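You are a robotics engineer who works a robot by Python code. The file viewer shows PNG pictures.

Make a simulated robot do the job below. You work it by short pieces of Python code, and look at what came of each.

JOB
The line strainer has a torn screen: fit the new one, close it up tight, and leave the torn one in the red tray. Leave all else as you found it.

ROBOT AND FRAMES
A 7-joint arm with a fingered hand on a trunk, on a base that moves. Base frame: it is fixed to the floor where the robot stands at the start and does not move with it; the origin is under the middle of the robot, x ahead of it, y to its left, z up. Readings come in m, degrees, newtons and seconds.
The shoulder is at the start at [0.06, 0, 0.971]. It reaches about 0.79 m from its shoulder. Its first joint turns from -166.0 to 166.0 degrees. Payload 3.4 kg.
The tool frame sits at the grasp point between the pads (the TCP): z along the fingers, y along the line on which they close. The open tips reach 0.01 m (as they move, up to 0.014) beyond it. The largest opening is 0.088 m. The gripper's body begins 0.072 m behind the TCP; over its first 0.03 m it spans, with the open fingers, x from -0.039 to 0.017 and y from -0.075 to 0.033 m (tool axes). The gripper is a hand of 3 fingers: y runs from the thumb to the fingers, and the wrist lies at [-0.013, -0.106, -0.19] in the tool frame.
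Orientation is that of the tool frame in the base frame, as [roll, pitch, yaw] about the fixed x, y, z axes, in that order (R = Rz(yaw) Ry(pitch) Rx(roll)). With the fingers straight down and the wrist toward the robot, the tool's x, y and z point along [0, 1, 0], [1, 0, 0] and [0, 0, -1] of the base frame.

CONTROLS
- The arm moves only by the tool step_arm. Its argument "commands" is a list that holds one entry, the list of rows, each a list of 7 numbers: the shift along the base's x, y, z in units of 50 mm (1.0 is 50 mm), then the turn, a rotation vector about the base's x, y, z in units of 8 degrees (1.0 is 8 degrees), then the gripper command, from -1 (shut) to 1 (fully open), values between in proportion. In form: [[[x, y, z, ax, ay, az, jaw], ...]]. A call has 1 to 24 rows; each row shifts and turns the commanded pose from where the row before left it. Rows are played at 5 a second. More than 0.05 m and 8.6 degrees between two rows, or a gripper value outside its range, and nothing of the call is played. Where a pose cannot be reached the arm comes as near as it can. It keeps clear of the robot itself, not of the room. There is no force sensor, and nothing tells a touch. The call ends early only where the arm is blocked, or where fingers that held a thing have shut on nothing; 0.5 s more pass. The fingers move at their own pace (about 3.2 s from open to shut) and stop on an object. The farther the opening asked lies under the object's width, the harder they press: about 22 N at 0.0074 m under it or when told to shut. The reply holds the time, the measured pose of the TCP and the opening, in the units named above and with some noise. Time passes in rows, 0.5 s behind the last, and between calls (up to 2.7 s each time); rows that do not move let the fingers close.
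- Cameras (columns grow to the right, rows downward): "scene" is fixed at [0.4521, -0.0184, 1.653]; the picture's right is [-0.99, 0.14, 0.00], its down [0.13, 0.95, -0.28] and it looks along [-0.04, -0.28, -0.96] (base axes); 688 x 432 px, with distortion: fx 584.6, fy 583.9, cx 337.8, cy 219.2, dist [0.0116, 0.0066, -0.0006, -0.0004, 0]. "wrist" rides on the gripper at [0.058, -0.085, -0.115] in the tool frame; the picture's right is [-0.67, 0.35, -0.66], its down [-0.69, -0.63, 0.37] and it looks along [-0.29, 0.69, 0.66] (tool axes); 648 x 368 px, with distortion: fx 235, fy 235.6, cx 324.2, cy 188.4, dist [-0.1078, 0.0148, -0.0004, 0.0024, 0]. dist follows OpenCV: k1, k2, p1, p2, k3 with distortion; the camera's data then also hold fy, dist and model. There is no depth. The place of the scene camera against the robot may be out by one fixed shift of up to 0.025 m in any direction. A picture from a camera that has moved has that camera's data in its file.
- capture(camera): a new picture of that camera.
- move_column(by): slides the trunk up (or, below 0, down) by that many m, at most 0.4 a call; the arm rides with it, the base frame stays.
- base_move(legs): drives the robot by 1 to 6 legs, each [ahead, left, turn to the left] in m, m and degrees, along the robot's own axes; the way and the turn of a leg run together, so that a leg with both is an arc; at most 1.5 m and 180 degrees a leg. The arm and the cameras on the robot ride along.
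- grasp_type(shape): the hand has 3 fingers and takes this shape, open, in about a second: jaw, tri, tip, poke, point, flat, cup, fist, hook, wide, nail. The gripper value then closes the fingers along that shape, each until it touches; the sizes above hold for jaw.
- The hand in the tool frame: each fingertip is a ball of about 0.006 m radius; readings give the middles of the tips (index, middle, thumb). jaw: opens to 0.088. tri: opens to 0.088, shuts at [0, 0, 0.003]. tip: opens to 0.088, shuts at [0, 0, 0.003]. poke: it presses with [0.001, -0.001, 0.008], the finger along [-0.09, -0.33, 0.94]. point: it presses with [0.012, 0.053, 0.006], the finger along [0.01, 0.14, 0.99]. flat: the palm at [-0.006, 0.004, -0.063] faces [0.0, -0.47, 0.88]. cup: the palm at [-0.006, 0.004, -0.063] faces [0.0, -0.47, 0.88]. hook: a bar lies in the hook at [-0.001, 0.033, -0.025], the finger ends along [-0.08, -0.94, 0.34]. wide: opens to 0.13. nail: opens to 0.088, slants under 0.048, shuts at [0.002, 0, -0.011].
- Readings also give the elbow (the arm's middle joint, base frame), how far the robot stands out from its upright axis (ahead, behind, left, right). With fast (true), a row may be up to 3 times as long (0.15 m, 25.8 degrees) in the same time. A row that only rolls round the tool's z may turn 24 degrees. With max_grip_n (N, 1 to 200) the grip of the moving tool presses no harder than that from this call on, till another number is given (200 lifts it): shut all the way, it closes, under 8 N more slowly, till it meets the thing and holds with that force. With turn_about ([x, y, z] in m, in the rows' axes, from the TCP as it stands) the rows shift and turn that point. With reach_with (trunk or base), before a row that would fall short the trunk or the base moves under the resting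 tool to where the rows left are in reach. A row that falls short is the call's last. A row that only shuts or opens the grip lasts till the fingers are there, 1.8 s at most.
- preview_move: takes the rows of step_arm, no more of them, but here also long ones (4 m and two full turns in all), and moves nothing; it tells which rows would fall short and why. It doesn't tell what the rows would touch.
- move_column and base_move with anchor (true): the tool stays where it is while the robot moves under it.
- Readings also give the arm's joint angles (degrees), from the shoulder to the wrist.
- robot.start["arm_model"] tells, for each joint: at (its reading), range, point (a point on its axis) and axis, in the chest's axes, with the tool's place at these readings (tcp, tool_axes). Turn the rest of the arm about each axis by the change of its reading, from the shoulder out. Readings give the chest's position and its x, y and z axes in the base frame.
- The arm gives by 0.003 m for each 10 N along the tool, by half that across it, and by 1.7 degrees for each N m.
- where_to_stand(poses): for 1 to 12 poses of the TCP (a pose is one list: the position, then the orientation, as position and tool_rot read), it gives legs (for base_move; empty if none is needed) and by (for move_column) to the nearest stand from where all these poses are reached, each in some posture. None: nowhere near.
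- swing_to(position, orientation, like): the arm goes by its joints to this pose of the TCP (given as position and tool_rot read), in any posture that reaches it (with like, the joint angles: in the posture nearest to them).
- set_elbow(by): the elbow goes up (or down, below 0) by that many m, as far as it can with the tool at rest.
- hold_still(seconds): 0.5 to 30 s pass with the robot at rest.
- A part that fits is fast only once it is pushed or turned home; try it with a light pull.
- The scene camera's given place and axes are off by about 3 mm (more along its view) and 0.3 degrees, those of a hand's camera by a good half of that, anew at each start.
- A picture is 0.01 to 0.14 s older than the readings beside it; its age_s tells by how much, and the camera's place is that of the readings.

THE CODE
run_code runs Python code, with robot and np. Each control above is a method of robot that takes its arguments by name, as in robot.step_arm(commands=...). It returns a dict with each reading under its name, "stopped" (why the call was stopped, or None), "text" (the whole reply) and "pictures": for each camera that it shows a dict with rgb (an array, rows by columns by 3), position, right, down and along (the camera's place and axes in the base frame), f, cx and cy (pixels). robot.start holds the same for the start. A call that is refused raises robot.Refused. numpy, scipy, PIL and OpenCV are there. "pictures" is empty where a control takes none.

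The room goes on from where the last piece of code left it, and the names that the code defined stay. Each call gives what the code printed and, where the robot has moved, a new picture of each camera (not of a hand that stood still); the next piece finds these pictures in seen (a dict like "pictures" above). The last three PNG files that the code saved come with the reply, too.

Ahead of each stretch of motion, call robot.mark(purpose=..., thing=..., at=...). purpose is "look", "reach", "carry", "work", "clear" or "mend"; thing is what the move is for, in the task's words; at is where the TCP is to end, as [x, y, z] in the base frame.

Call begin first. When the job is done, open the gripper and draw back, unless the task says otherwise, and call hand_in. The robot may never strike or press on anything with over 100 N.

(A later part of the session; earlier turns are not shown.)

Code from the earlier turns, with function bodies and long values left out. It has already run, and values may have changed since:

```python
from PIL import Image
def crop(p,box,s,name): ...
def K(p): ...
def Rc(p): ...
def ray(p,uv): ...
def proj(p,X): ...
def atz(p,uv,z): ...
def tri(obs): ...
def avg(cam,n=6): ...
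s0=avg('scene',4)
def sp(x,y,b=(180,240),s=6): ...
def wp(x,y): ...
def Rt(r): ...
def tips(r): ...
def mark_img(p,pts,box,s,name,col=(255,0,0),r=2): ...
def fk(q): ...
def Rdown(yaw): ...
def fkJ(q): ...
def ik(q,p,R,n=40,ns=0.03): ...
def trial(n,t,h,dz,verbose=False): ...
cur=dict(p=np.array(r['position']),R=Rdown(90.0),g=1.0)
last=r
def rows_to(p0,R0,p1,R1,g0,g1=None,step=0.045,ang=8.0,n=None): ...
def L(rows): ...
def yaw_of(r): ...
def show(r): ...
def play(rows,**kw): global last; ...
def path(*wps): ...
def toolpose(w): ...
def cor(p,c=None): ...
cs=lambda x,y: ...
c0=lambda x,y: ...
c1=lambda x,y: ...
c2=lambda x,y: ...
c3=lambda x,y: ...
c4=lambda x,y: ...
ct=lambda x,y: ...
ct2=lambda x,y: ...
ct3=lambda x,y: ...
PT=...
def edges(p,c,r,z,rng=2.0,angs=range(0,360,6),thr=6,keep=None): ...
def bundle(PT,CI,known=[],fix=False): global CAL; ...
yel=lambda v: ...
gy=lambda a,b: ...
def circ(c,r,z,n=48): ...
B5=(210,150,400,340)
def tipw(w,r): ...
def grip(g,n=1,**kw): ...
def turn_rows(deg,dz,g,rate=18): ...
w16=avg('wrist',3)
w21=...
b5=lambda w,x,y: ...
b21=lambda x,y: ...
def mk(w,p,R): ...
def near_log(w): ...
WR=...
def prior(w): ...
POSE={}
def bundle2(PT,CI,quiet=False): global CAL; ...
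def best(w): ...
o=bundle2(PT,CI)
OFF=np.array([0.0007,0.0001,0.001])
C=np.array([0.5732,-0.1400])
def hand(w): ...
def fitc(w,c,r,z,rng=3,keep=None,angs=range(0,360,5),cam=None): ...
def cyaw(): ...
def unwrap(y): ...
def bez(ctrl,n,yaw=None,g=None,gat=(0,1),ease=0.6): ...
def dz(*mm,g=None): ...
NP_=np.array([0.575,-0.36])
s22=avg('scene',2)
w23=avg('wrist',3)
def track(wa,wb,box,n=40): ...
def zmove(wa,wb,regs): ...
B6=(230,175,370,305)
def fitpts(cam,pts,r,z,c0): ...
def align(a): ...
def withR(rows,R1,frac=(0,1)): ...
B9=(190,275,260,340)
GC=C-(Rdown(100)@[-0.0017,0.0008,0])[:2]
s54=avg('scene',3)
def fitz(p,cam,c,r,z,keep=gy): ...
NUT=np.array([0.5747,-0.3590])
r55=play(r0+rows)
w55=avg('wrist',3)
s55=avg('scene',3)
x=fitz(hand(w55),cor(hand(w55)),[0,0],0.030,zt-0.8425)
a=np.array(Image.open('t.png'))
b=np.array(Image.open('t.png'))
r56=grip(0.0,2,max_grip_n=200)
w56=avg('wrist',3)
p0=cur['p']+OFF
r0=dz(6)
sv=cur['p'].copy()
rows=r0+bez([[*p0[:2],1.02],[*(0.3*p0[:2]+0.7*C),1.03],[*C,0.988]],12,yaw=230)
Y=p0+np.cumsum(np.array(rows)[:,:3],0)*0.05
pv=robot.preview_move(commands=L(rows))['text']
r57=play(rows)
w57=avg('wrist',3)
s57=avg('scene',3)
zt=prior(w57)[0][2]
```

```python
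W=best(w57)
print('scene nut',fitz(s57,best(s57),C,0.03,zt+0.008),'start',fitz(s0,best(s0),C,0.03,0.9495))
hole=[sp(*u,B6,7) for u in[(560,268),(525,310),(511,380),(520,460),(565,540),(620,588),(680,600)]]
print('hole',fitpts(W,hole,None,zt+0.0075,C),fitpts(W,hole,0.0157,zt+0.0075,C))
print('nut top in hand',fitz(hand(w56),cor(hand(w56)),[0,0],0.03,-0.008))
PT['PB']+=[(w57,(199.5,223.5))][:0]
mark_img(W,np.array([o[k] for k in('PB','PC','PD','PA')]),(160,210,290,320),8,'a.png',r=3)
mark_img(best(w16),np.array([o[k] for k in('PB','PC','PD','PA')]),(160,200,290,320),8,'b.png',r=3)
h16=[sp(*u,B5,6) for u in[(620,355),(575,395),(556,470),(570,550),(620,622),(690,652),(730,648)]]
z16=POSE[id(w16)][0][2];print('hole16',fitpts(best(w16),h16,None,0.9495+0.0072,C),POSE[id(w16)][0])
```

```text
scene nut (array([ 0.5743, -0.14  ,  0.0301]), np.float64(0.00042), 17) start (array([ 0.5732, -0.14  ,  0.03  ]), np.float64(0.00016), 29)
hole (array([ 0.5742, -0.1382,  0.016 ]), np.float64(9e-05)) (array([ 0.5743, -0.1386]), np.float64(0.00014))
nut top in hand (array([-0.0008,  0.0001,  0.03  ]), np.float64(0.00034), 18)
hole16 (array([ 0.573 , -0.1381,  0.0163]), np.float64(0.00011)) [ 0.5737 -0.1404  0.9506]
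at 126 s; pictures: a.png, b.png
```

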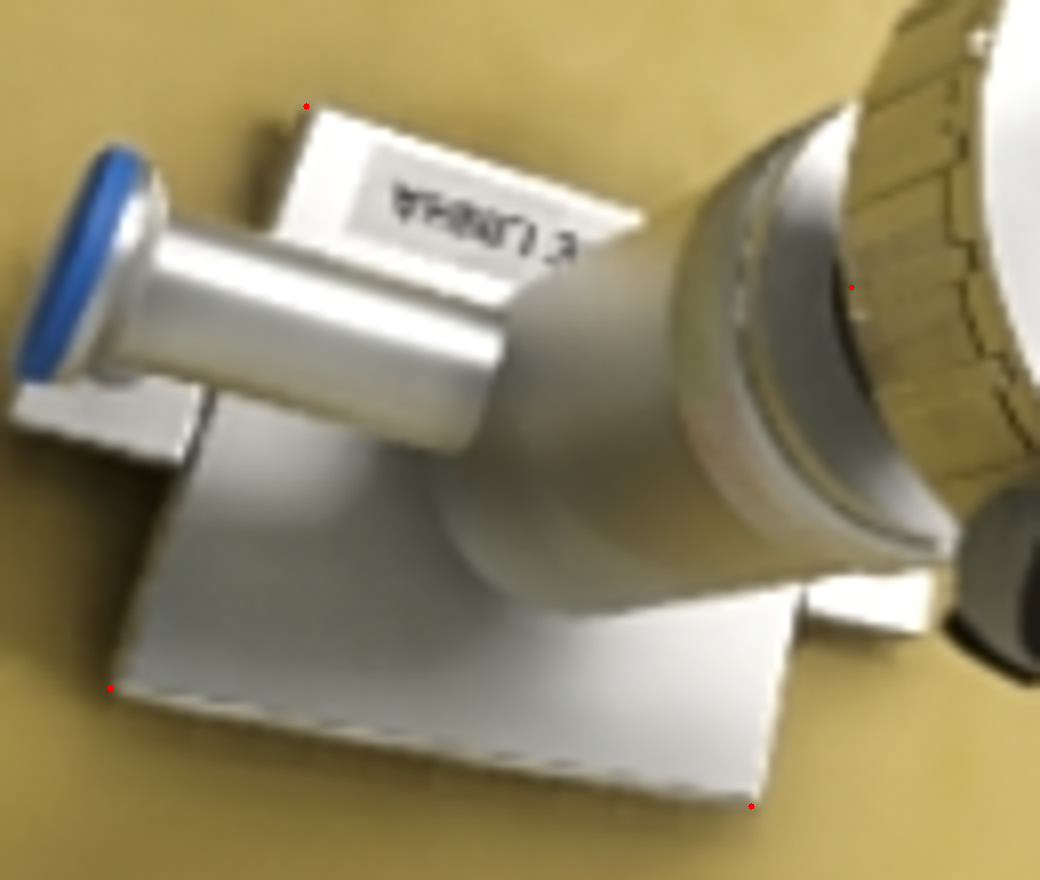

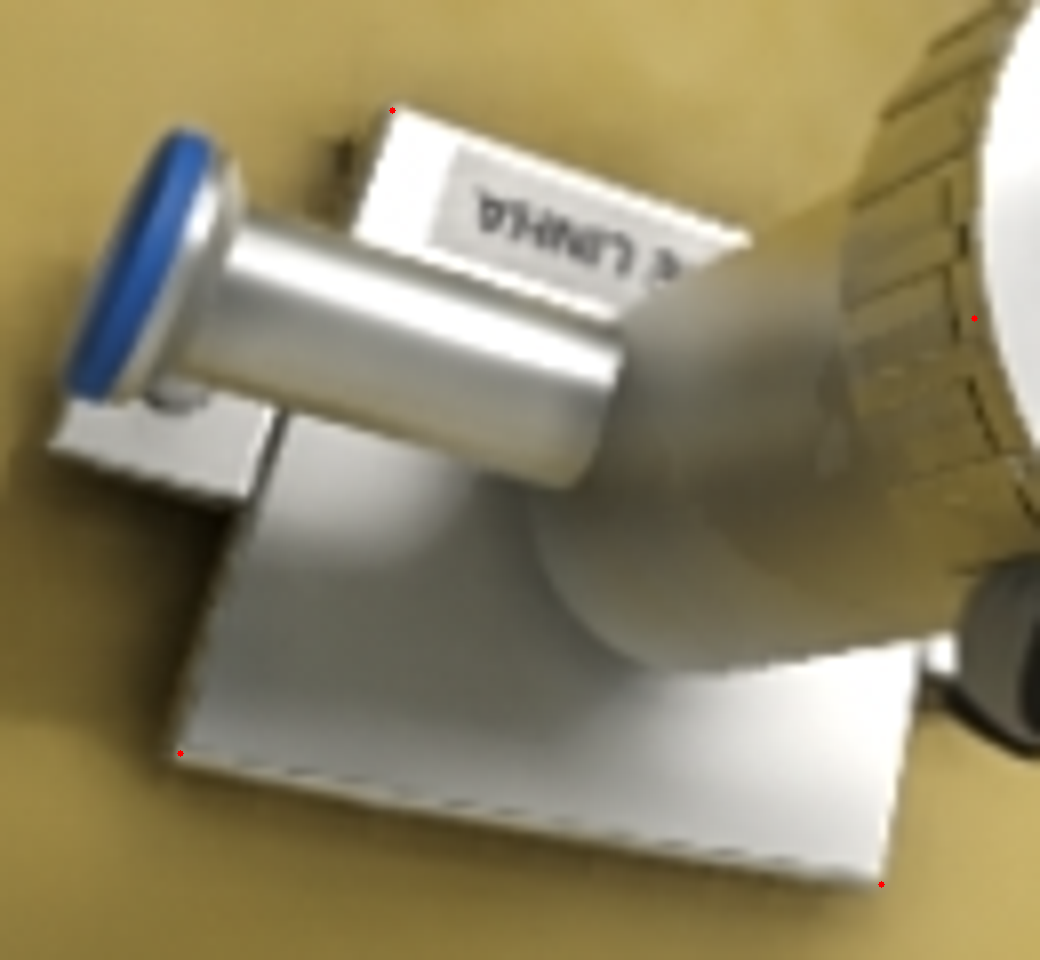

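```python
r58=play(path(dict(d=[-0.0011,0,-0.008],n=1))+dz(-9,-5,-3,-3));w58=avg('wrist',3);s58=avg('scene',3);WR[id(w58)]=r58;zt=prior(w58)[0][2];print(prior(w58)[0])
print('scene nut',fitz(s58,best(s58),C,0.03,zt+0.008))
crop(w58,B5,6,'a.png');mark_img(best(s58),circ(C,0.03,zt+0.008),B9,10,'c.png')
```

```text
t 127.8 pos [0.5731, -0.1404, 0.9589] cmd [ 0.5714 -0.1401  0.959 ] rot [-180.0, 0.1, -130.4] open 0.0503 q [7.4, 38.3, 11.9, 76.4, 17.4, 93.6, -139.2] trunk 0.056 STOP None
[ 0.5732 -0.1403  0.9586]
scene nut (array([ 0.5745, -0.1399,  0.0299]), np.float64(0.00051), 12)
at 128 s; pictures: scene, wrist, a.png, c.png
```

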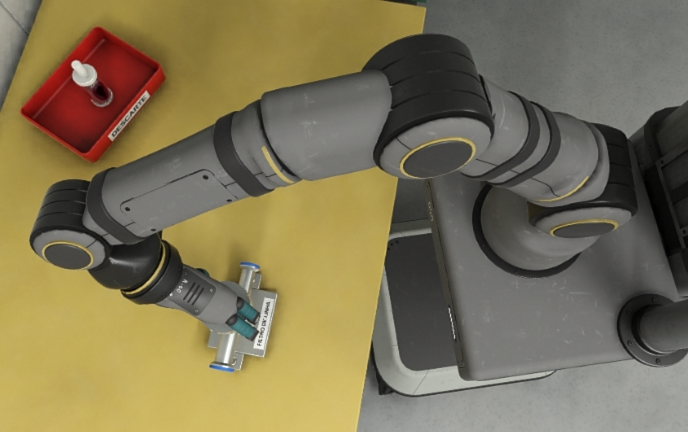

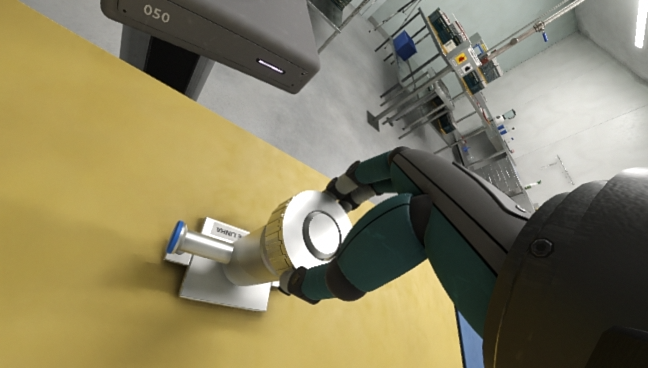

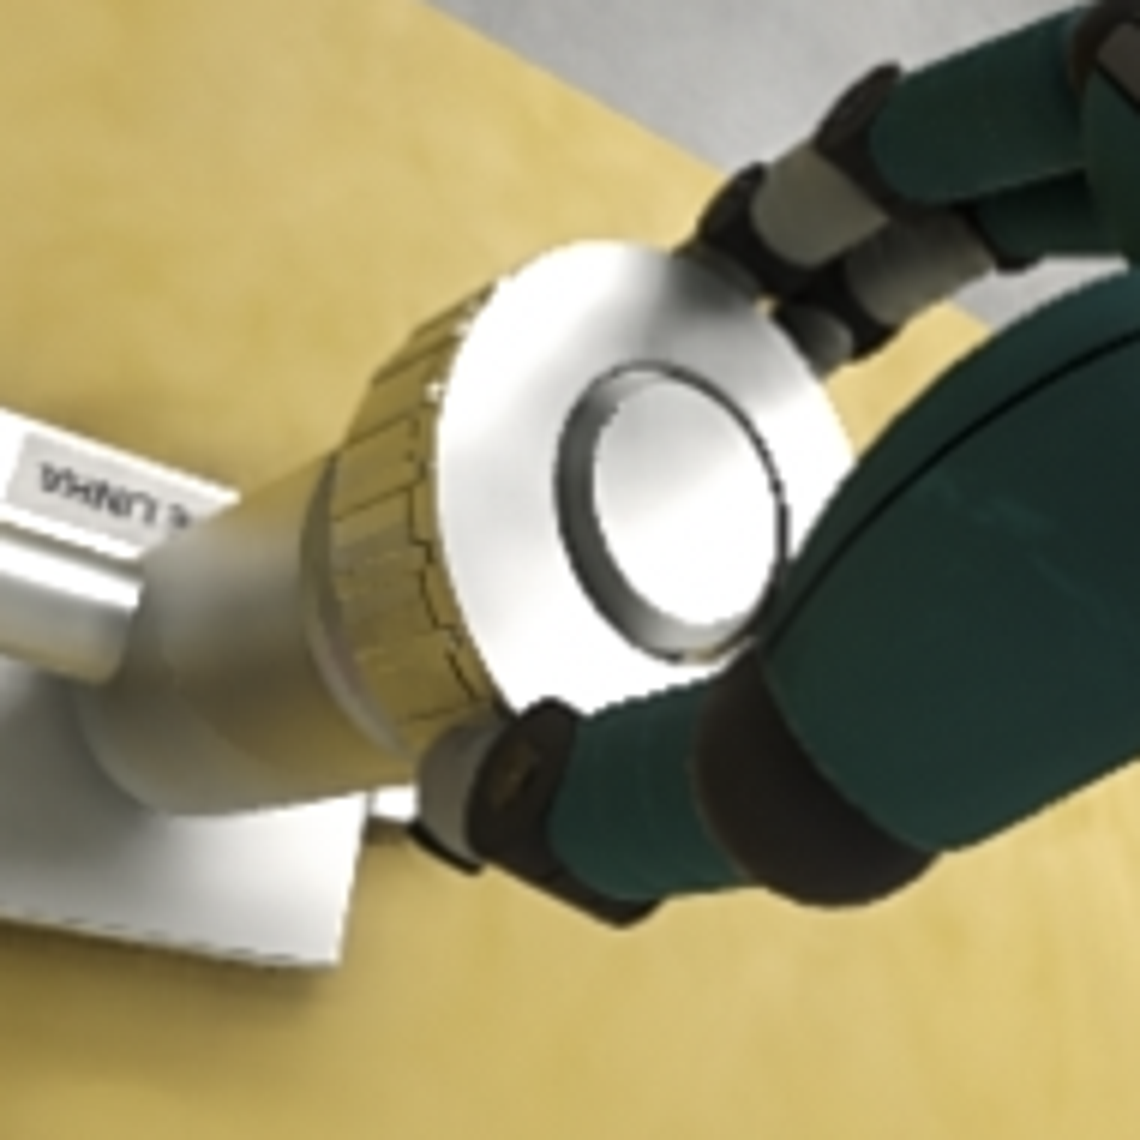

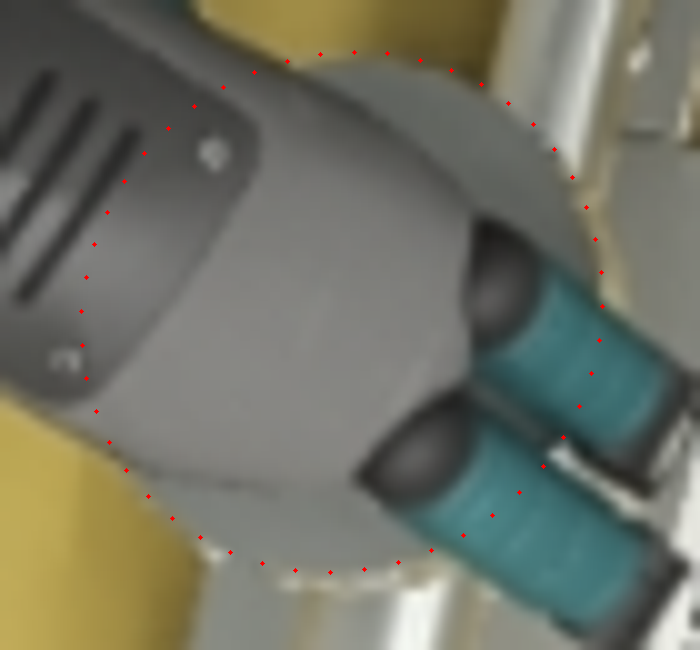

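```python
r59=play(path(dict(d=[-0.0004,0,-0.002],n=1))+dz(-3,-3,-2,-1.5));w59=avg('wrist',3);s59=avg('scene',3);WR[id(w59)]=r59;zt=prior(w59)[0][2];print(prior(w59)[0],zmove(w58,w59,[((200,215,250,245),0.828)]))
crop(w59,B5,6,'a.png');crop(w16,B5,6,'b.png')
```

```text
t 128.9 pos [0.5725, -0.1407, 0.9521] cmd [ 0.571  -0.1401  0.9475] rot [179.9, 0.1, -130.4] open 0.0503 q [7.5, 38.9, 11.9, 77.0, 17.3, 92.6, -139.6] trunk 0.056 STOP None
[ 0.5717 -0.1406  0.9517] [np.float64(-9.07)]
at 129 s; pictures: scene, wrist, a.png, b.png
```

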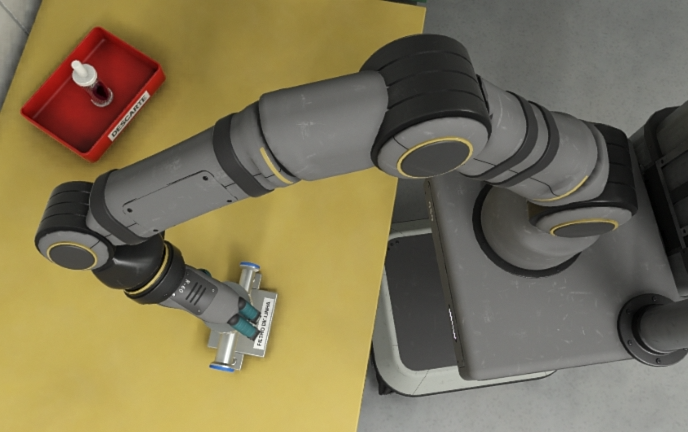

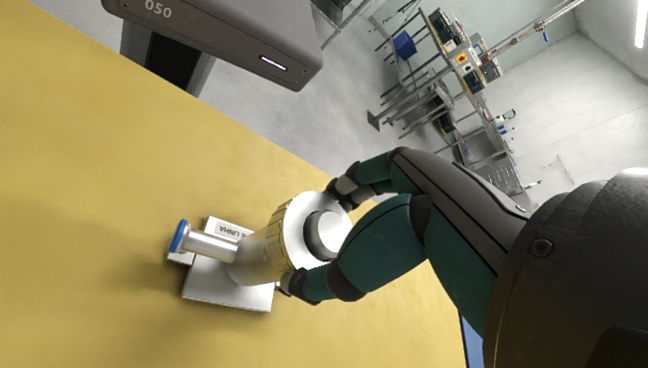

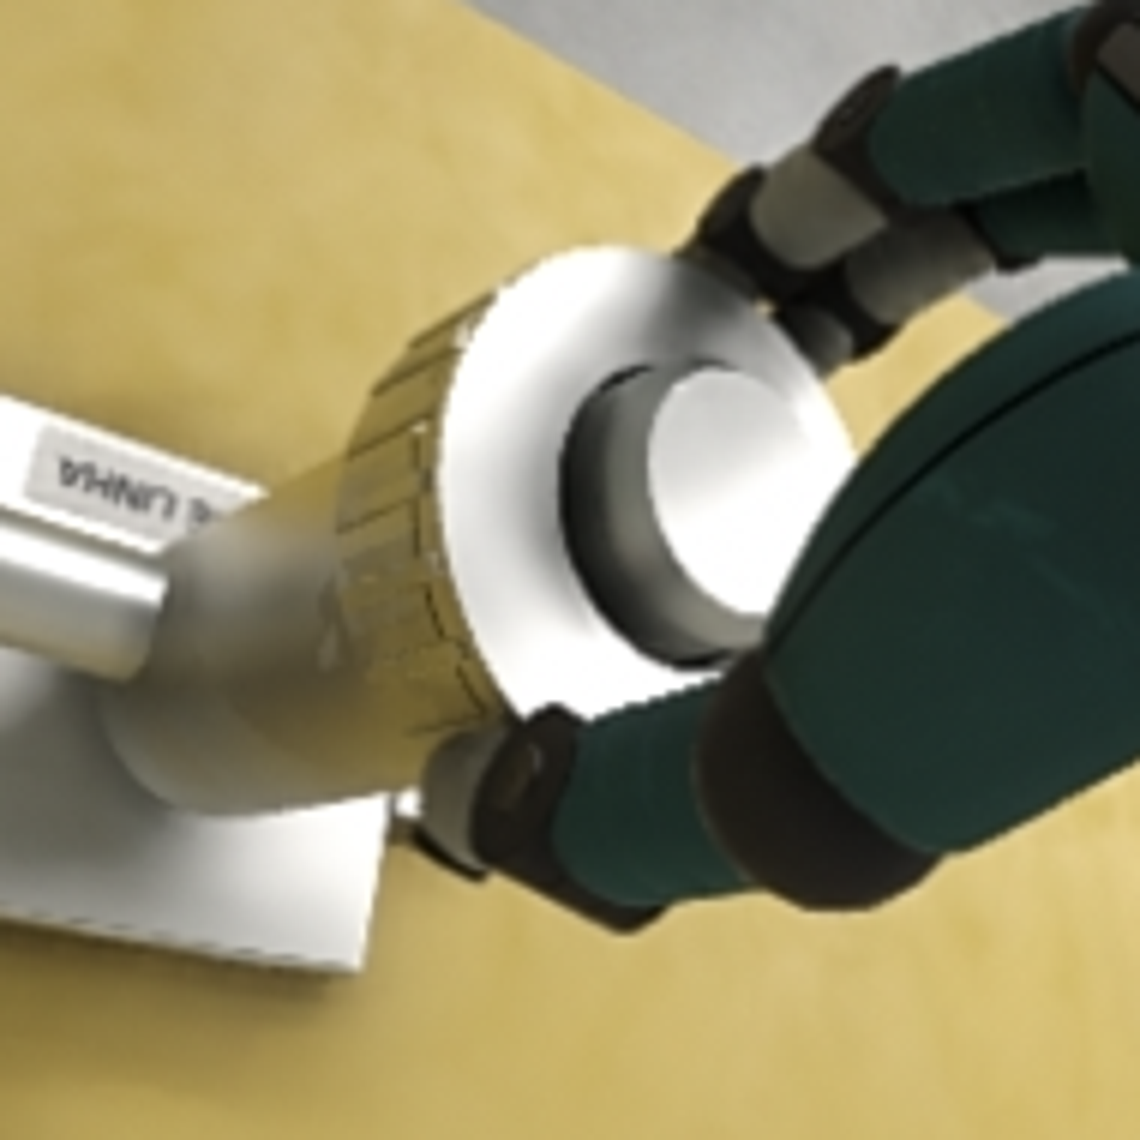

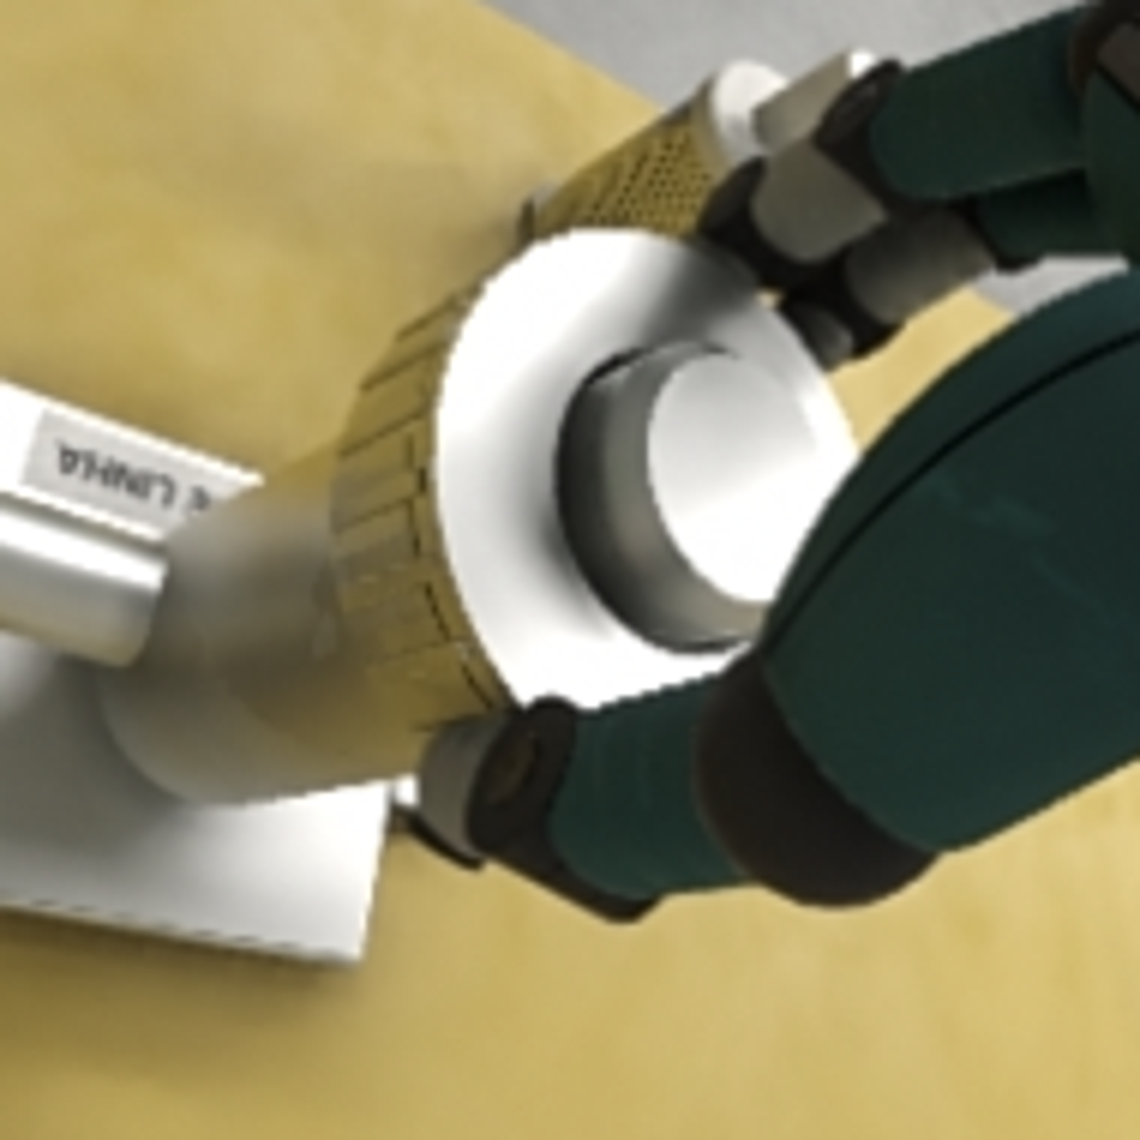

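```python
robot.mark(purpose='work',thing='line strainer ring nut',at=[*C,0.948])
rows=turn_rows(-280,-0.0013,0.0,rate=16)
for w in rows[:10]: w[0]=0.0016/10/0.05;w[1]=0.0002/10/0.05
pv=robot.preview_move(commands=L(rows))['text'];print(pv);assert pv.startswith('every')
r60=play(rows);w60=avg('wrist',3);WR[id(w60)]=r60;print(prior(w60)[0],r60['fingertips'])
crop(w60,B5,6,'a.png')
```

```text
every row is in reach
fingertips at the last pose, as now bent (base frame): [[0.553, -0.164, 0.944], [0.544, -0.153, 0.944], [0.599, -0.119, 0.943]]
t 133.7 pos [0.5743, -0.1409, 0.9498] cmd [ 0.5726 -0.1399  0.9462] rot [179.7, 0.0, -50.4] open 0.0501 q [-23.5, 40.8, -10.3, 74.3, -8.9, 99.3, 155.1] trunk 0.056 STOP None
[ 0.574  -0.1409  0.949 ] [[0.0049, 0.0321, 0.0027], [-0.0091, 0.0318, 0.0037], [0.0011, -0.0326, 0.003]]
at 134 s; pictures: scene, wrist, a.png
```

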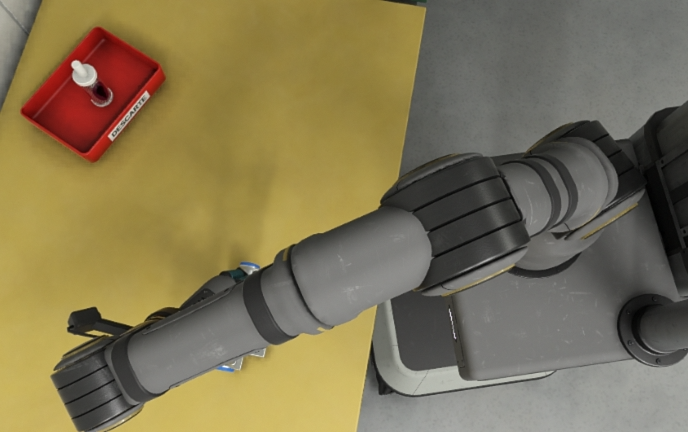

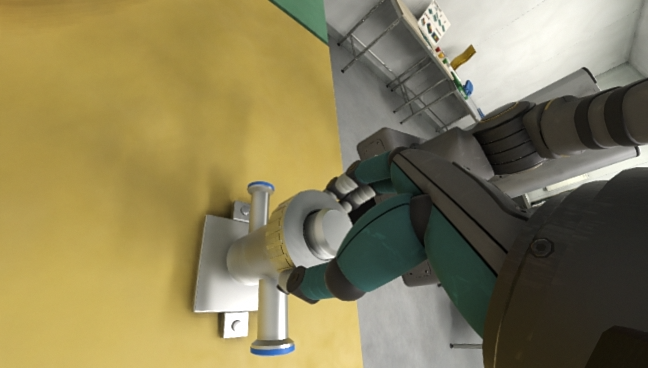

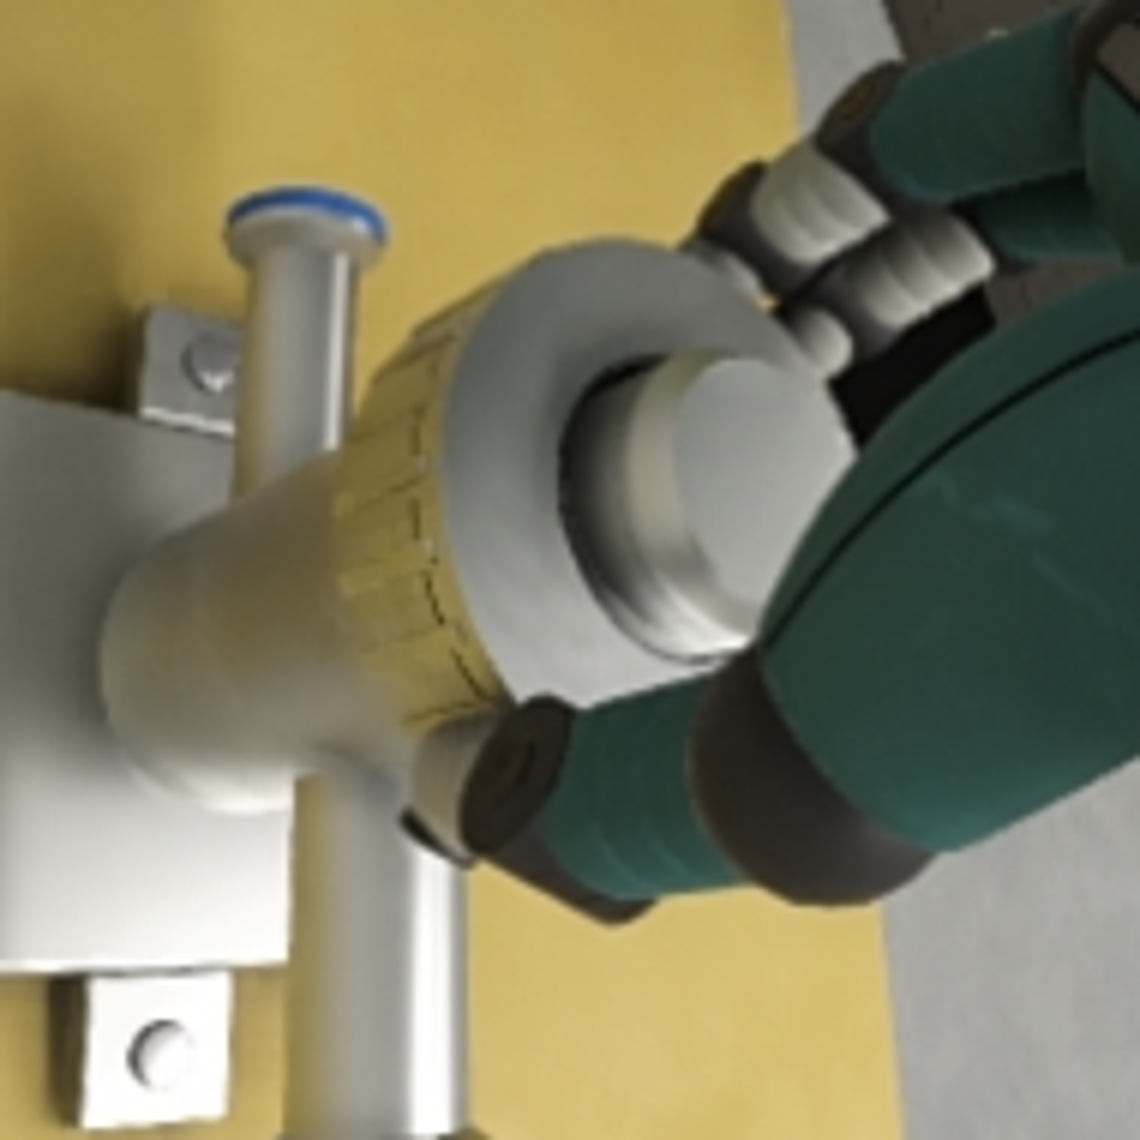

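```python
def rewind(deg,dzz=0):
    robot.mark(purpose='reach',thing='line strainer ring nut',at=[*C,float(cur['p'][2]+0.001+dzz)])
    play([[0,0,0,0,0,0,0.3],[0,0,0,0,0,0,0.85]])
    assert last['opening']>0.074
    rows=turn_rows(deg,dzz,0.85,rate=22)
    pv=robot.preview_move(commands=L(rows))['text'];assert pv.startswith('every'),pv
    play(rows)
rewind(280)
robot.mark(purpose='work',thing='line strainer ring nut',at=[*C,0.945])
grip(0.0,2);w61=avg('wrist',3)
r62=play(turn_rows(-280,-0.0024,0.0));w62=avg('wrist',3);WR[id(w62)]=r62;print(prior(w62)[0],r62['fingertips'])
crop(w61,B5,6,'a.png');crop(w62,B5,6,'b.png')
```

```text
t 135.1 pos [0.5725, -0.1391, 0.9467] cmd [ 0.5726 -0.1399  0.9462] rot [179.7, 0.0, -50.4] open 0.0795 q [-23.5, 40.9, -10.3, 74.4, -8.7, 99.0, 155.2] trunk 0.056 STOP None
t 139.0 pos [0.573, -0.139, 0.9464] cmd [ 0.5726 -0.1399  0.9462] rot [179.6, 0.2, -130.3] open 0.0797 q [6.3, 39.9, 10.1, 76.3, 18.4, 92.6, -140.5] trunk 0.056 STOP None
t 140.8 pos [0.5751, -0.1413, 0.9464] cmd [ 0.5726 -0.1399  0.9462] rot [179.5, 0.0, -130.6] open 0.0482 q [6.3, 39.9, 10.0, 76.3, 18.4, 92.5, -140.3] trunk 0.056 STOP None
t 145.2 pos [0.5736, -0.1396, 0.9441] cmd [ 0.5726 -0.1399  0.9438] rot [180.0, 0.1, -50.3] open 0.0493 q [-23.6, 40.9, -10.1, 75.0, -8.7, 98.3, 155.5] trunk 0.056 STOP None
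[ 0.5737 -0.1385  0.9434] [[0.0049, 0.0333, 0.0045], [-0.0086, 0.0319, 0.0038], [-0.0005, -0.0325, 0.0031]]
at 145 s; pictures: scene, wrist, a.png, b.png
```

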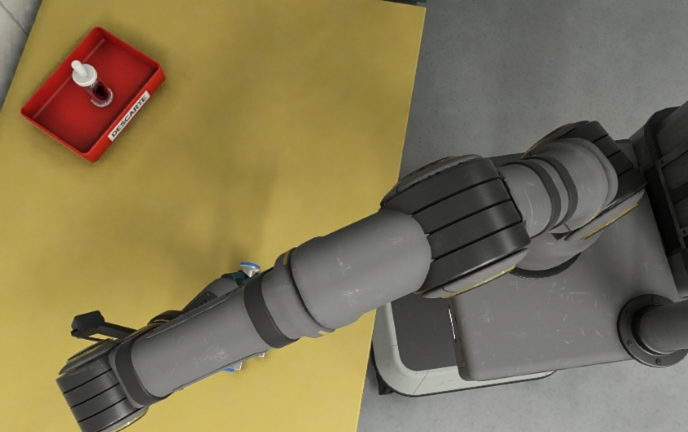

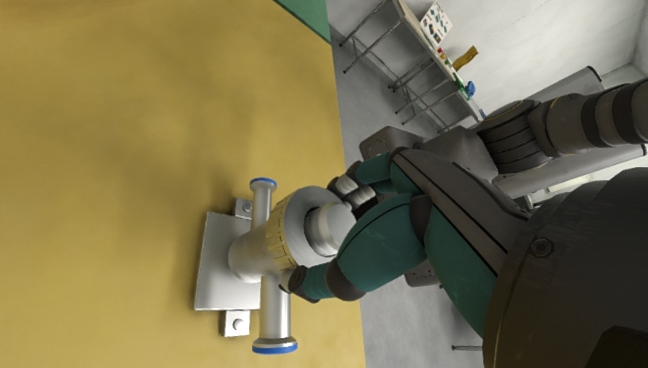

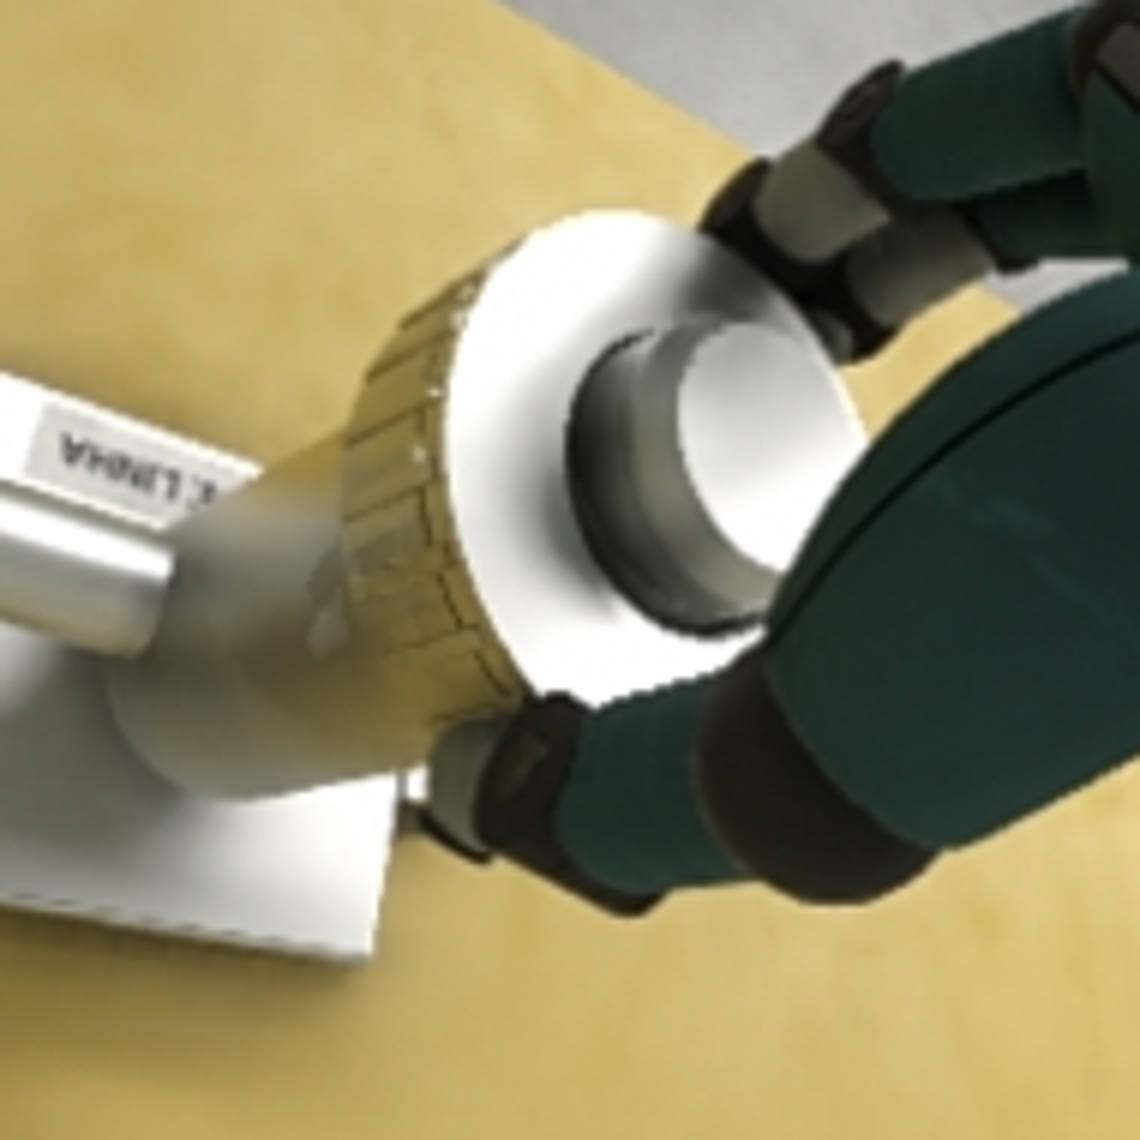

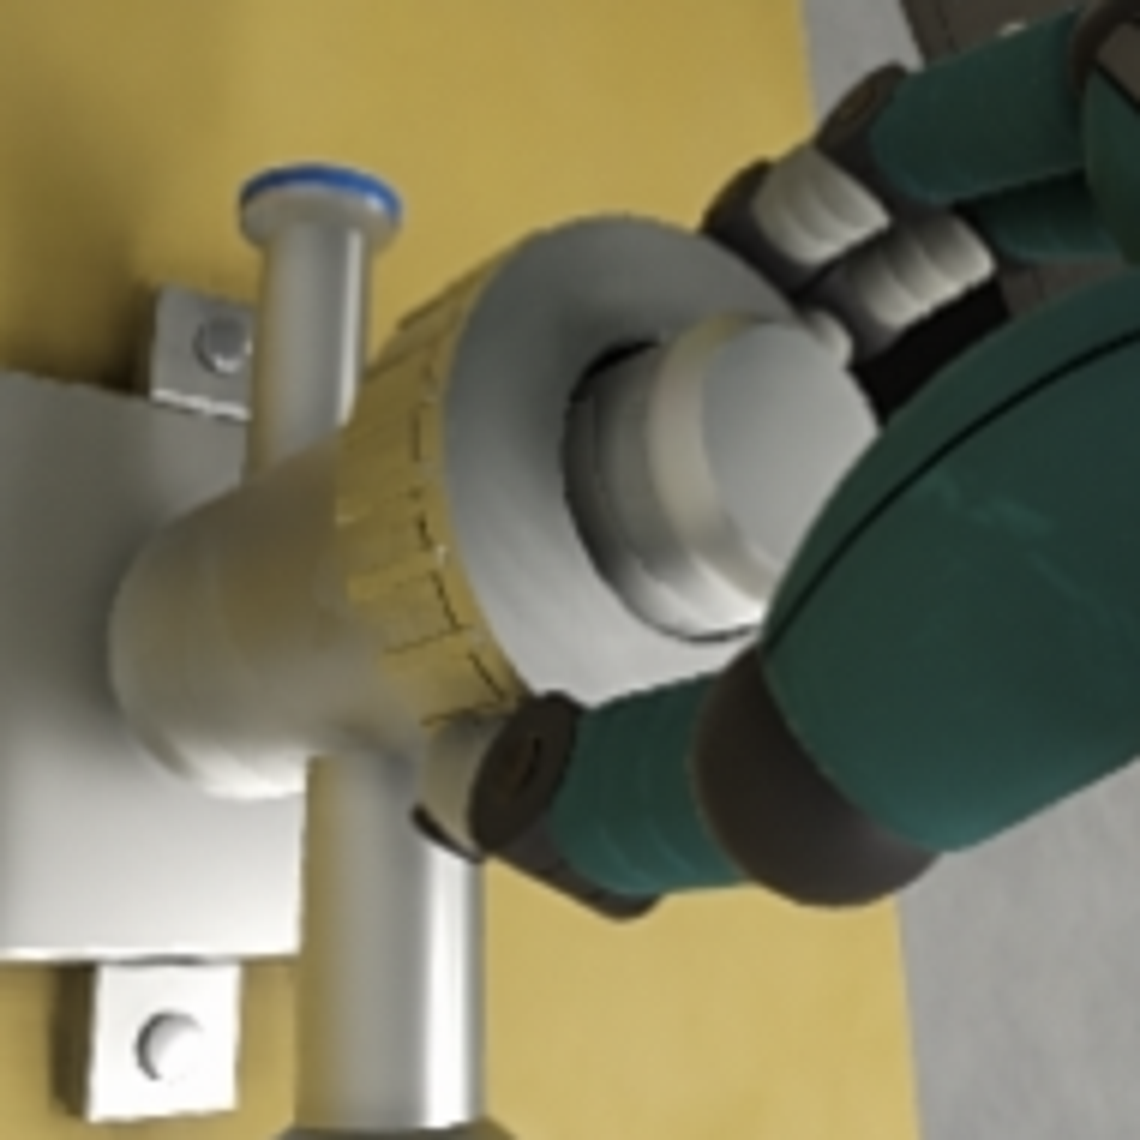

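```python
print(robot.preview_move(commands=L([[0,0,0,0,0,31/8,0]]*10+[[0,0,0,0,0,-32/8,0]]*10))['text'])
rewind(305,0.0007)
robot.mark(purpose='work',thing='line strainer ring nut',at=[*C,0.943])
grip(0.0,2);w63=avg('wrist',3)
r64=play(turn_rows(-265,-0.0022,0.0));w64=avg('wrist',3);WR[id(w64)]=r64;print(prior(w64)[0],r64['fingertips'],cyaw())
crop(w63,B5,6,'a.png');crop(w64,B5,6,'b.png')
```

```text
every row is in reach
fingertips at the last pose, as now bent (base frame): [[0.548, -0.161, 0.941], [0.542, -0.148, 0.941], [0.602, -0.124, 0.942]]
t 146.8 pos [0.5736, -0.1401, 0.9446] cmd [ 0.5726 -0.1399  0.9438] rot [180.0, 0.1, -50.3] open 0.082 q [-23.5, 41.0, -10.1, 74.7, -8.8, 98.5, 155.3] trunk 0.056 STOP None
t 150.9 pos [0.5741, -0.1402, 0.9446] cmd [ 0.5726 -0.1399  0.9445] rot [179.8, 0.3, -105.0] open 0.082 q [4.2, 45.0, 15.8, 68.8, 4.3, 101.3, -155.1] trunk 0.056 STOP None
t 152.5 pos [0.5738, -0.1403, 0.9444] cmd [ 0.5726 -0.1399  0.9445] rot [179.9, 0.1, -105.2] open 0.0492 q [4.2, 44.9, 15.8, 69.0, 4.2, 101.1, -154.9] trunk 0.056 STOP None
t 157.0 pos [0.5735, -0.1397, 0.941] cmd [ 0.5726 -0.1399  0.9423] rot [179.8, -0.1, -10.3] open 0.0498 q [-28.8, 29.6, -7.3, 93.3, -27.6, 80.1, 132.4] trunk 0.056 STOP None
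[ 0.573  -0.1398  0.9412] [[0.0042, 0.0333, 0.003], [-0.0088, 0.0325, 0.0023], [0.0006, -0.0323, 0.0027]] -9.999999999999915
at 157 s; pictures: scene, wrist, a.png, b.png
```

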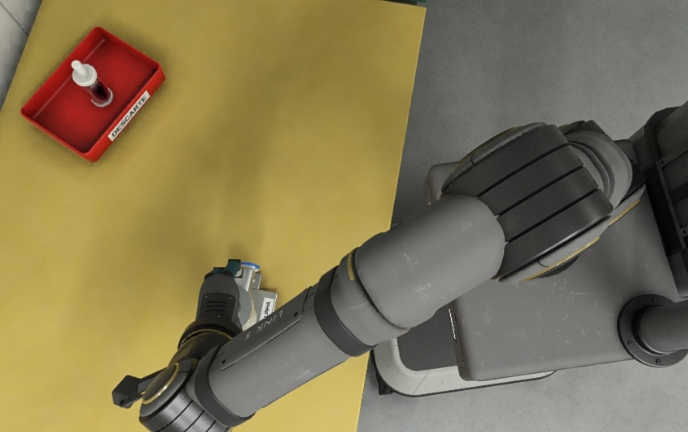

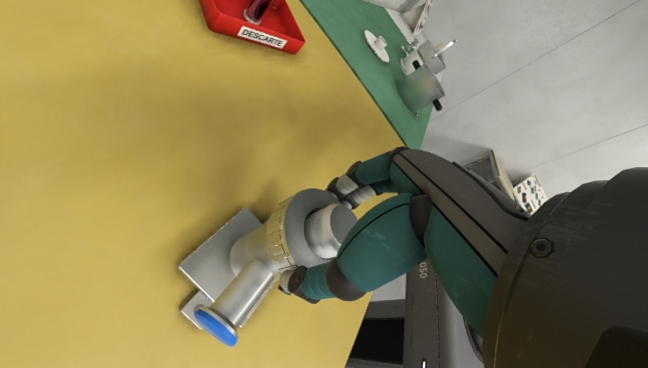

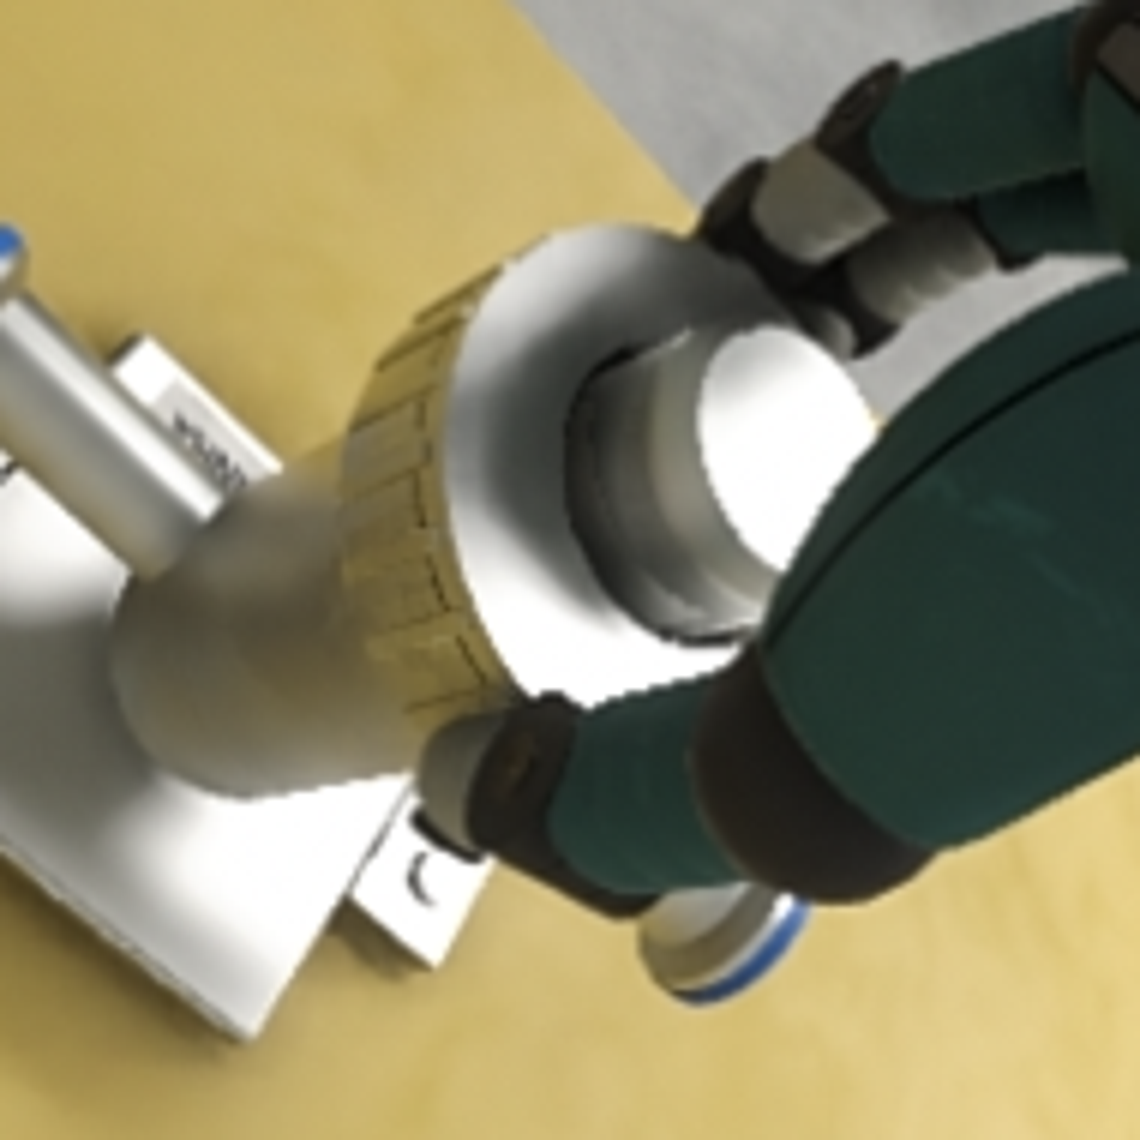

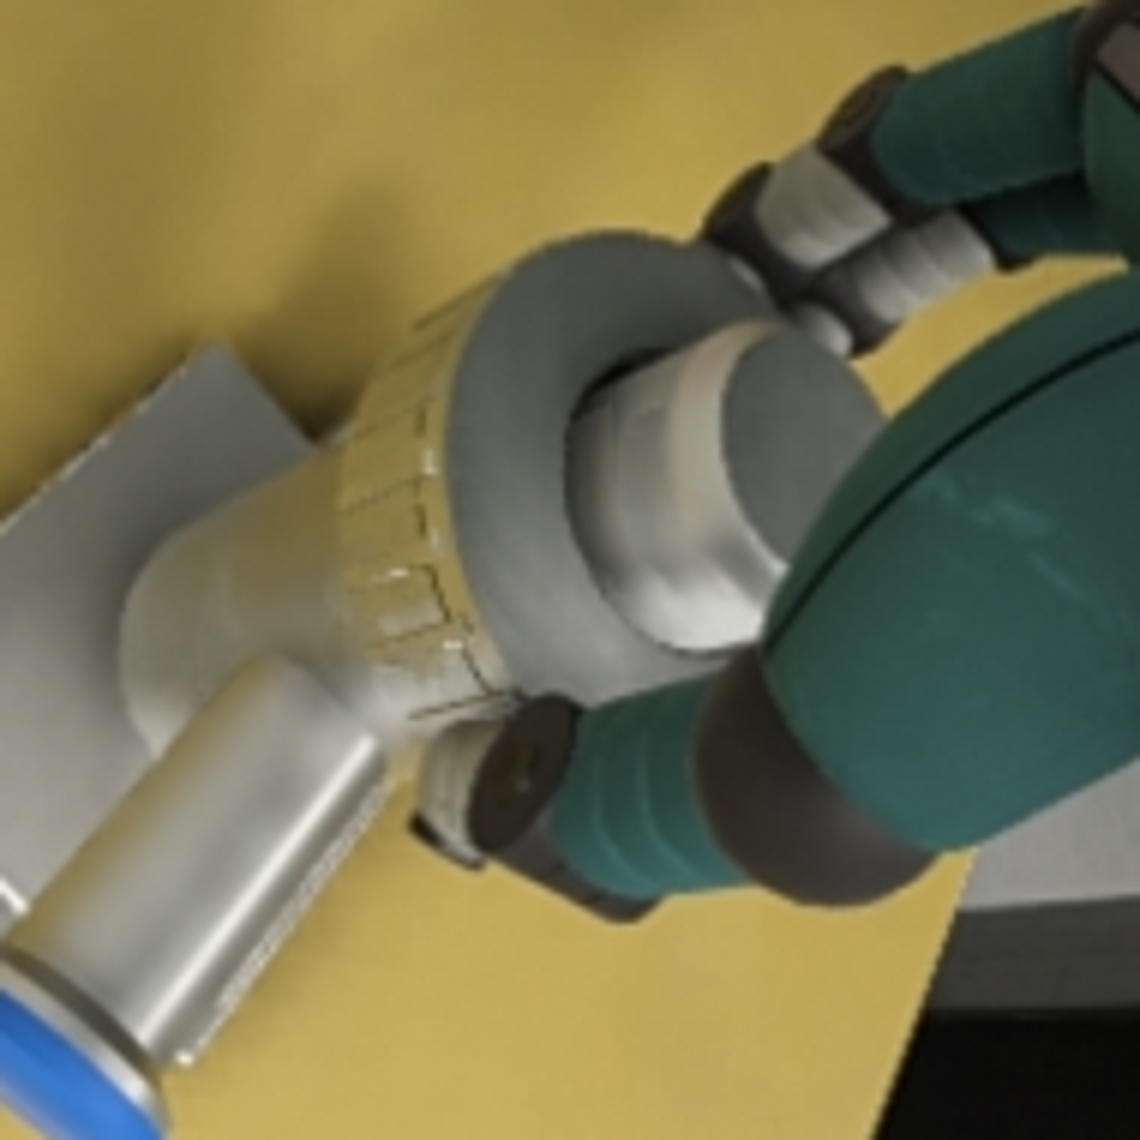

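```python
def lag(r): return (yaw_of(r)-cyaw()+180)%360-180
B10=(258,185,338,295);shots=[w64]
for i in range(4):
    r=play([[0,0,-0.00015/0.05,0,0,-6/8,0.0]]*2);w=avg('wrist',3);shots.append(w);print('lag',round(lag(r),2),r['fingertips'])
    if lag(r)>0.4:break
def strip(ws,name,box=B10,s=5):
    Image.fromarray(np.hstack([np.array(Image.fromarray(w['rgb']).crop(box).resize(((box[2]-box[0])*s,(box[3]-box[1])*s),Image.BICUBIC)) for w in ws])).save(name)
strip(shots,'a.png',(258,195,308,290),7)
```

```text
t 157.8 pos [0.5739, -0.1397, 0.9407] cmd [ 0.5726 -0.1399  0.942 ] rot [179.7, -0.1, -22.0] open 0.0495 q [-28.0, 33.5, -8.5, 87.3, -22.1, 86.1, 138.6] trunk 0.056 STOP None
lag -0.0 [[0.0042, 0.0333, 0.003], [-0.0088, 0.0325, 0.0023], [0.0001, -0.0322, 0.0031]]
t 159.6 pos [0.5737, -0.1399, 0.9408] cmd [ 0.5726 -0.1399  0.9417] rot [179.9, -0.1, -34.1] open 0.0498 q [-26.7, 37.0, -9.8, 81.8, -16.3, 91.6, 145.2] trunk 0.056 STOP None
lag -0.1 [[0.0042, 0.0333, 0.003], [-0.0088, 0.0325, 0.0023], [-0.0007, -0.0327, 0.0025]]
t 160.5 pos [0.5739, -0.1399, 0.9407] cmd [ 0.5726 -0.1399  0.9414] rot [179.9, -0.2, -46.3] open 0.0498 q [-25.1, 40.2, -11.1, 76.7, -10.2, 96.4, 152.6] trunk 0.056 STOP None
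lag -0.3 [[0.0042, 0.0333, 0.003], [-0.0088, 0.0325, 0.0023], [-0.0007, -0.0327, 0.0025]]
t 162.0 pos [0.574, -0.1404, 0.9414] cmd [ 0.5726 -0.1399  0.9411] rot [180.0, -0.2, -58.3] open 0.0498 q [-23.2, 42.9, -12.4, 72.3, -3.9, 100.5, 160.2] trunk 0.056 STOP None
lag -0.3 [[0.0042, 0.0333, 0.003], [-0.0088, 0.0325, 0.0023], [-0.0007, -0.0327, 0.0025]]
at 162 s; pictures: scene, wrist, a.png
```

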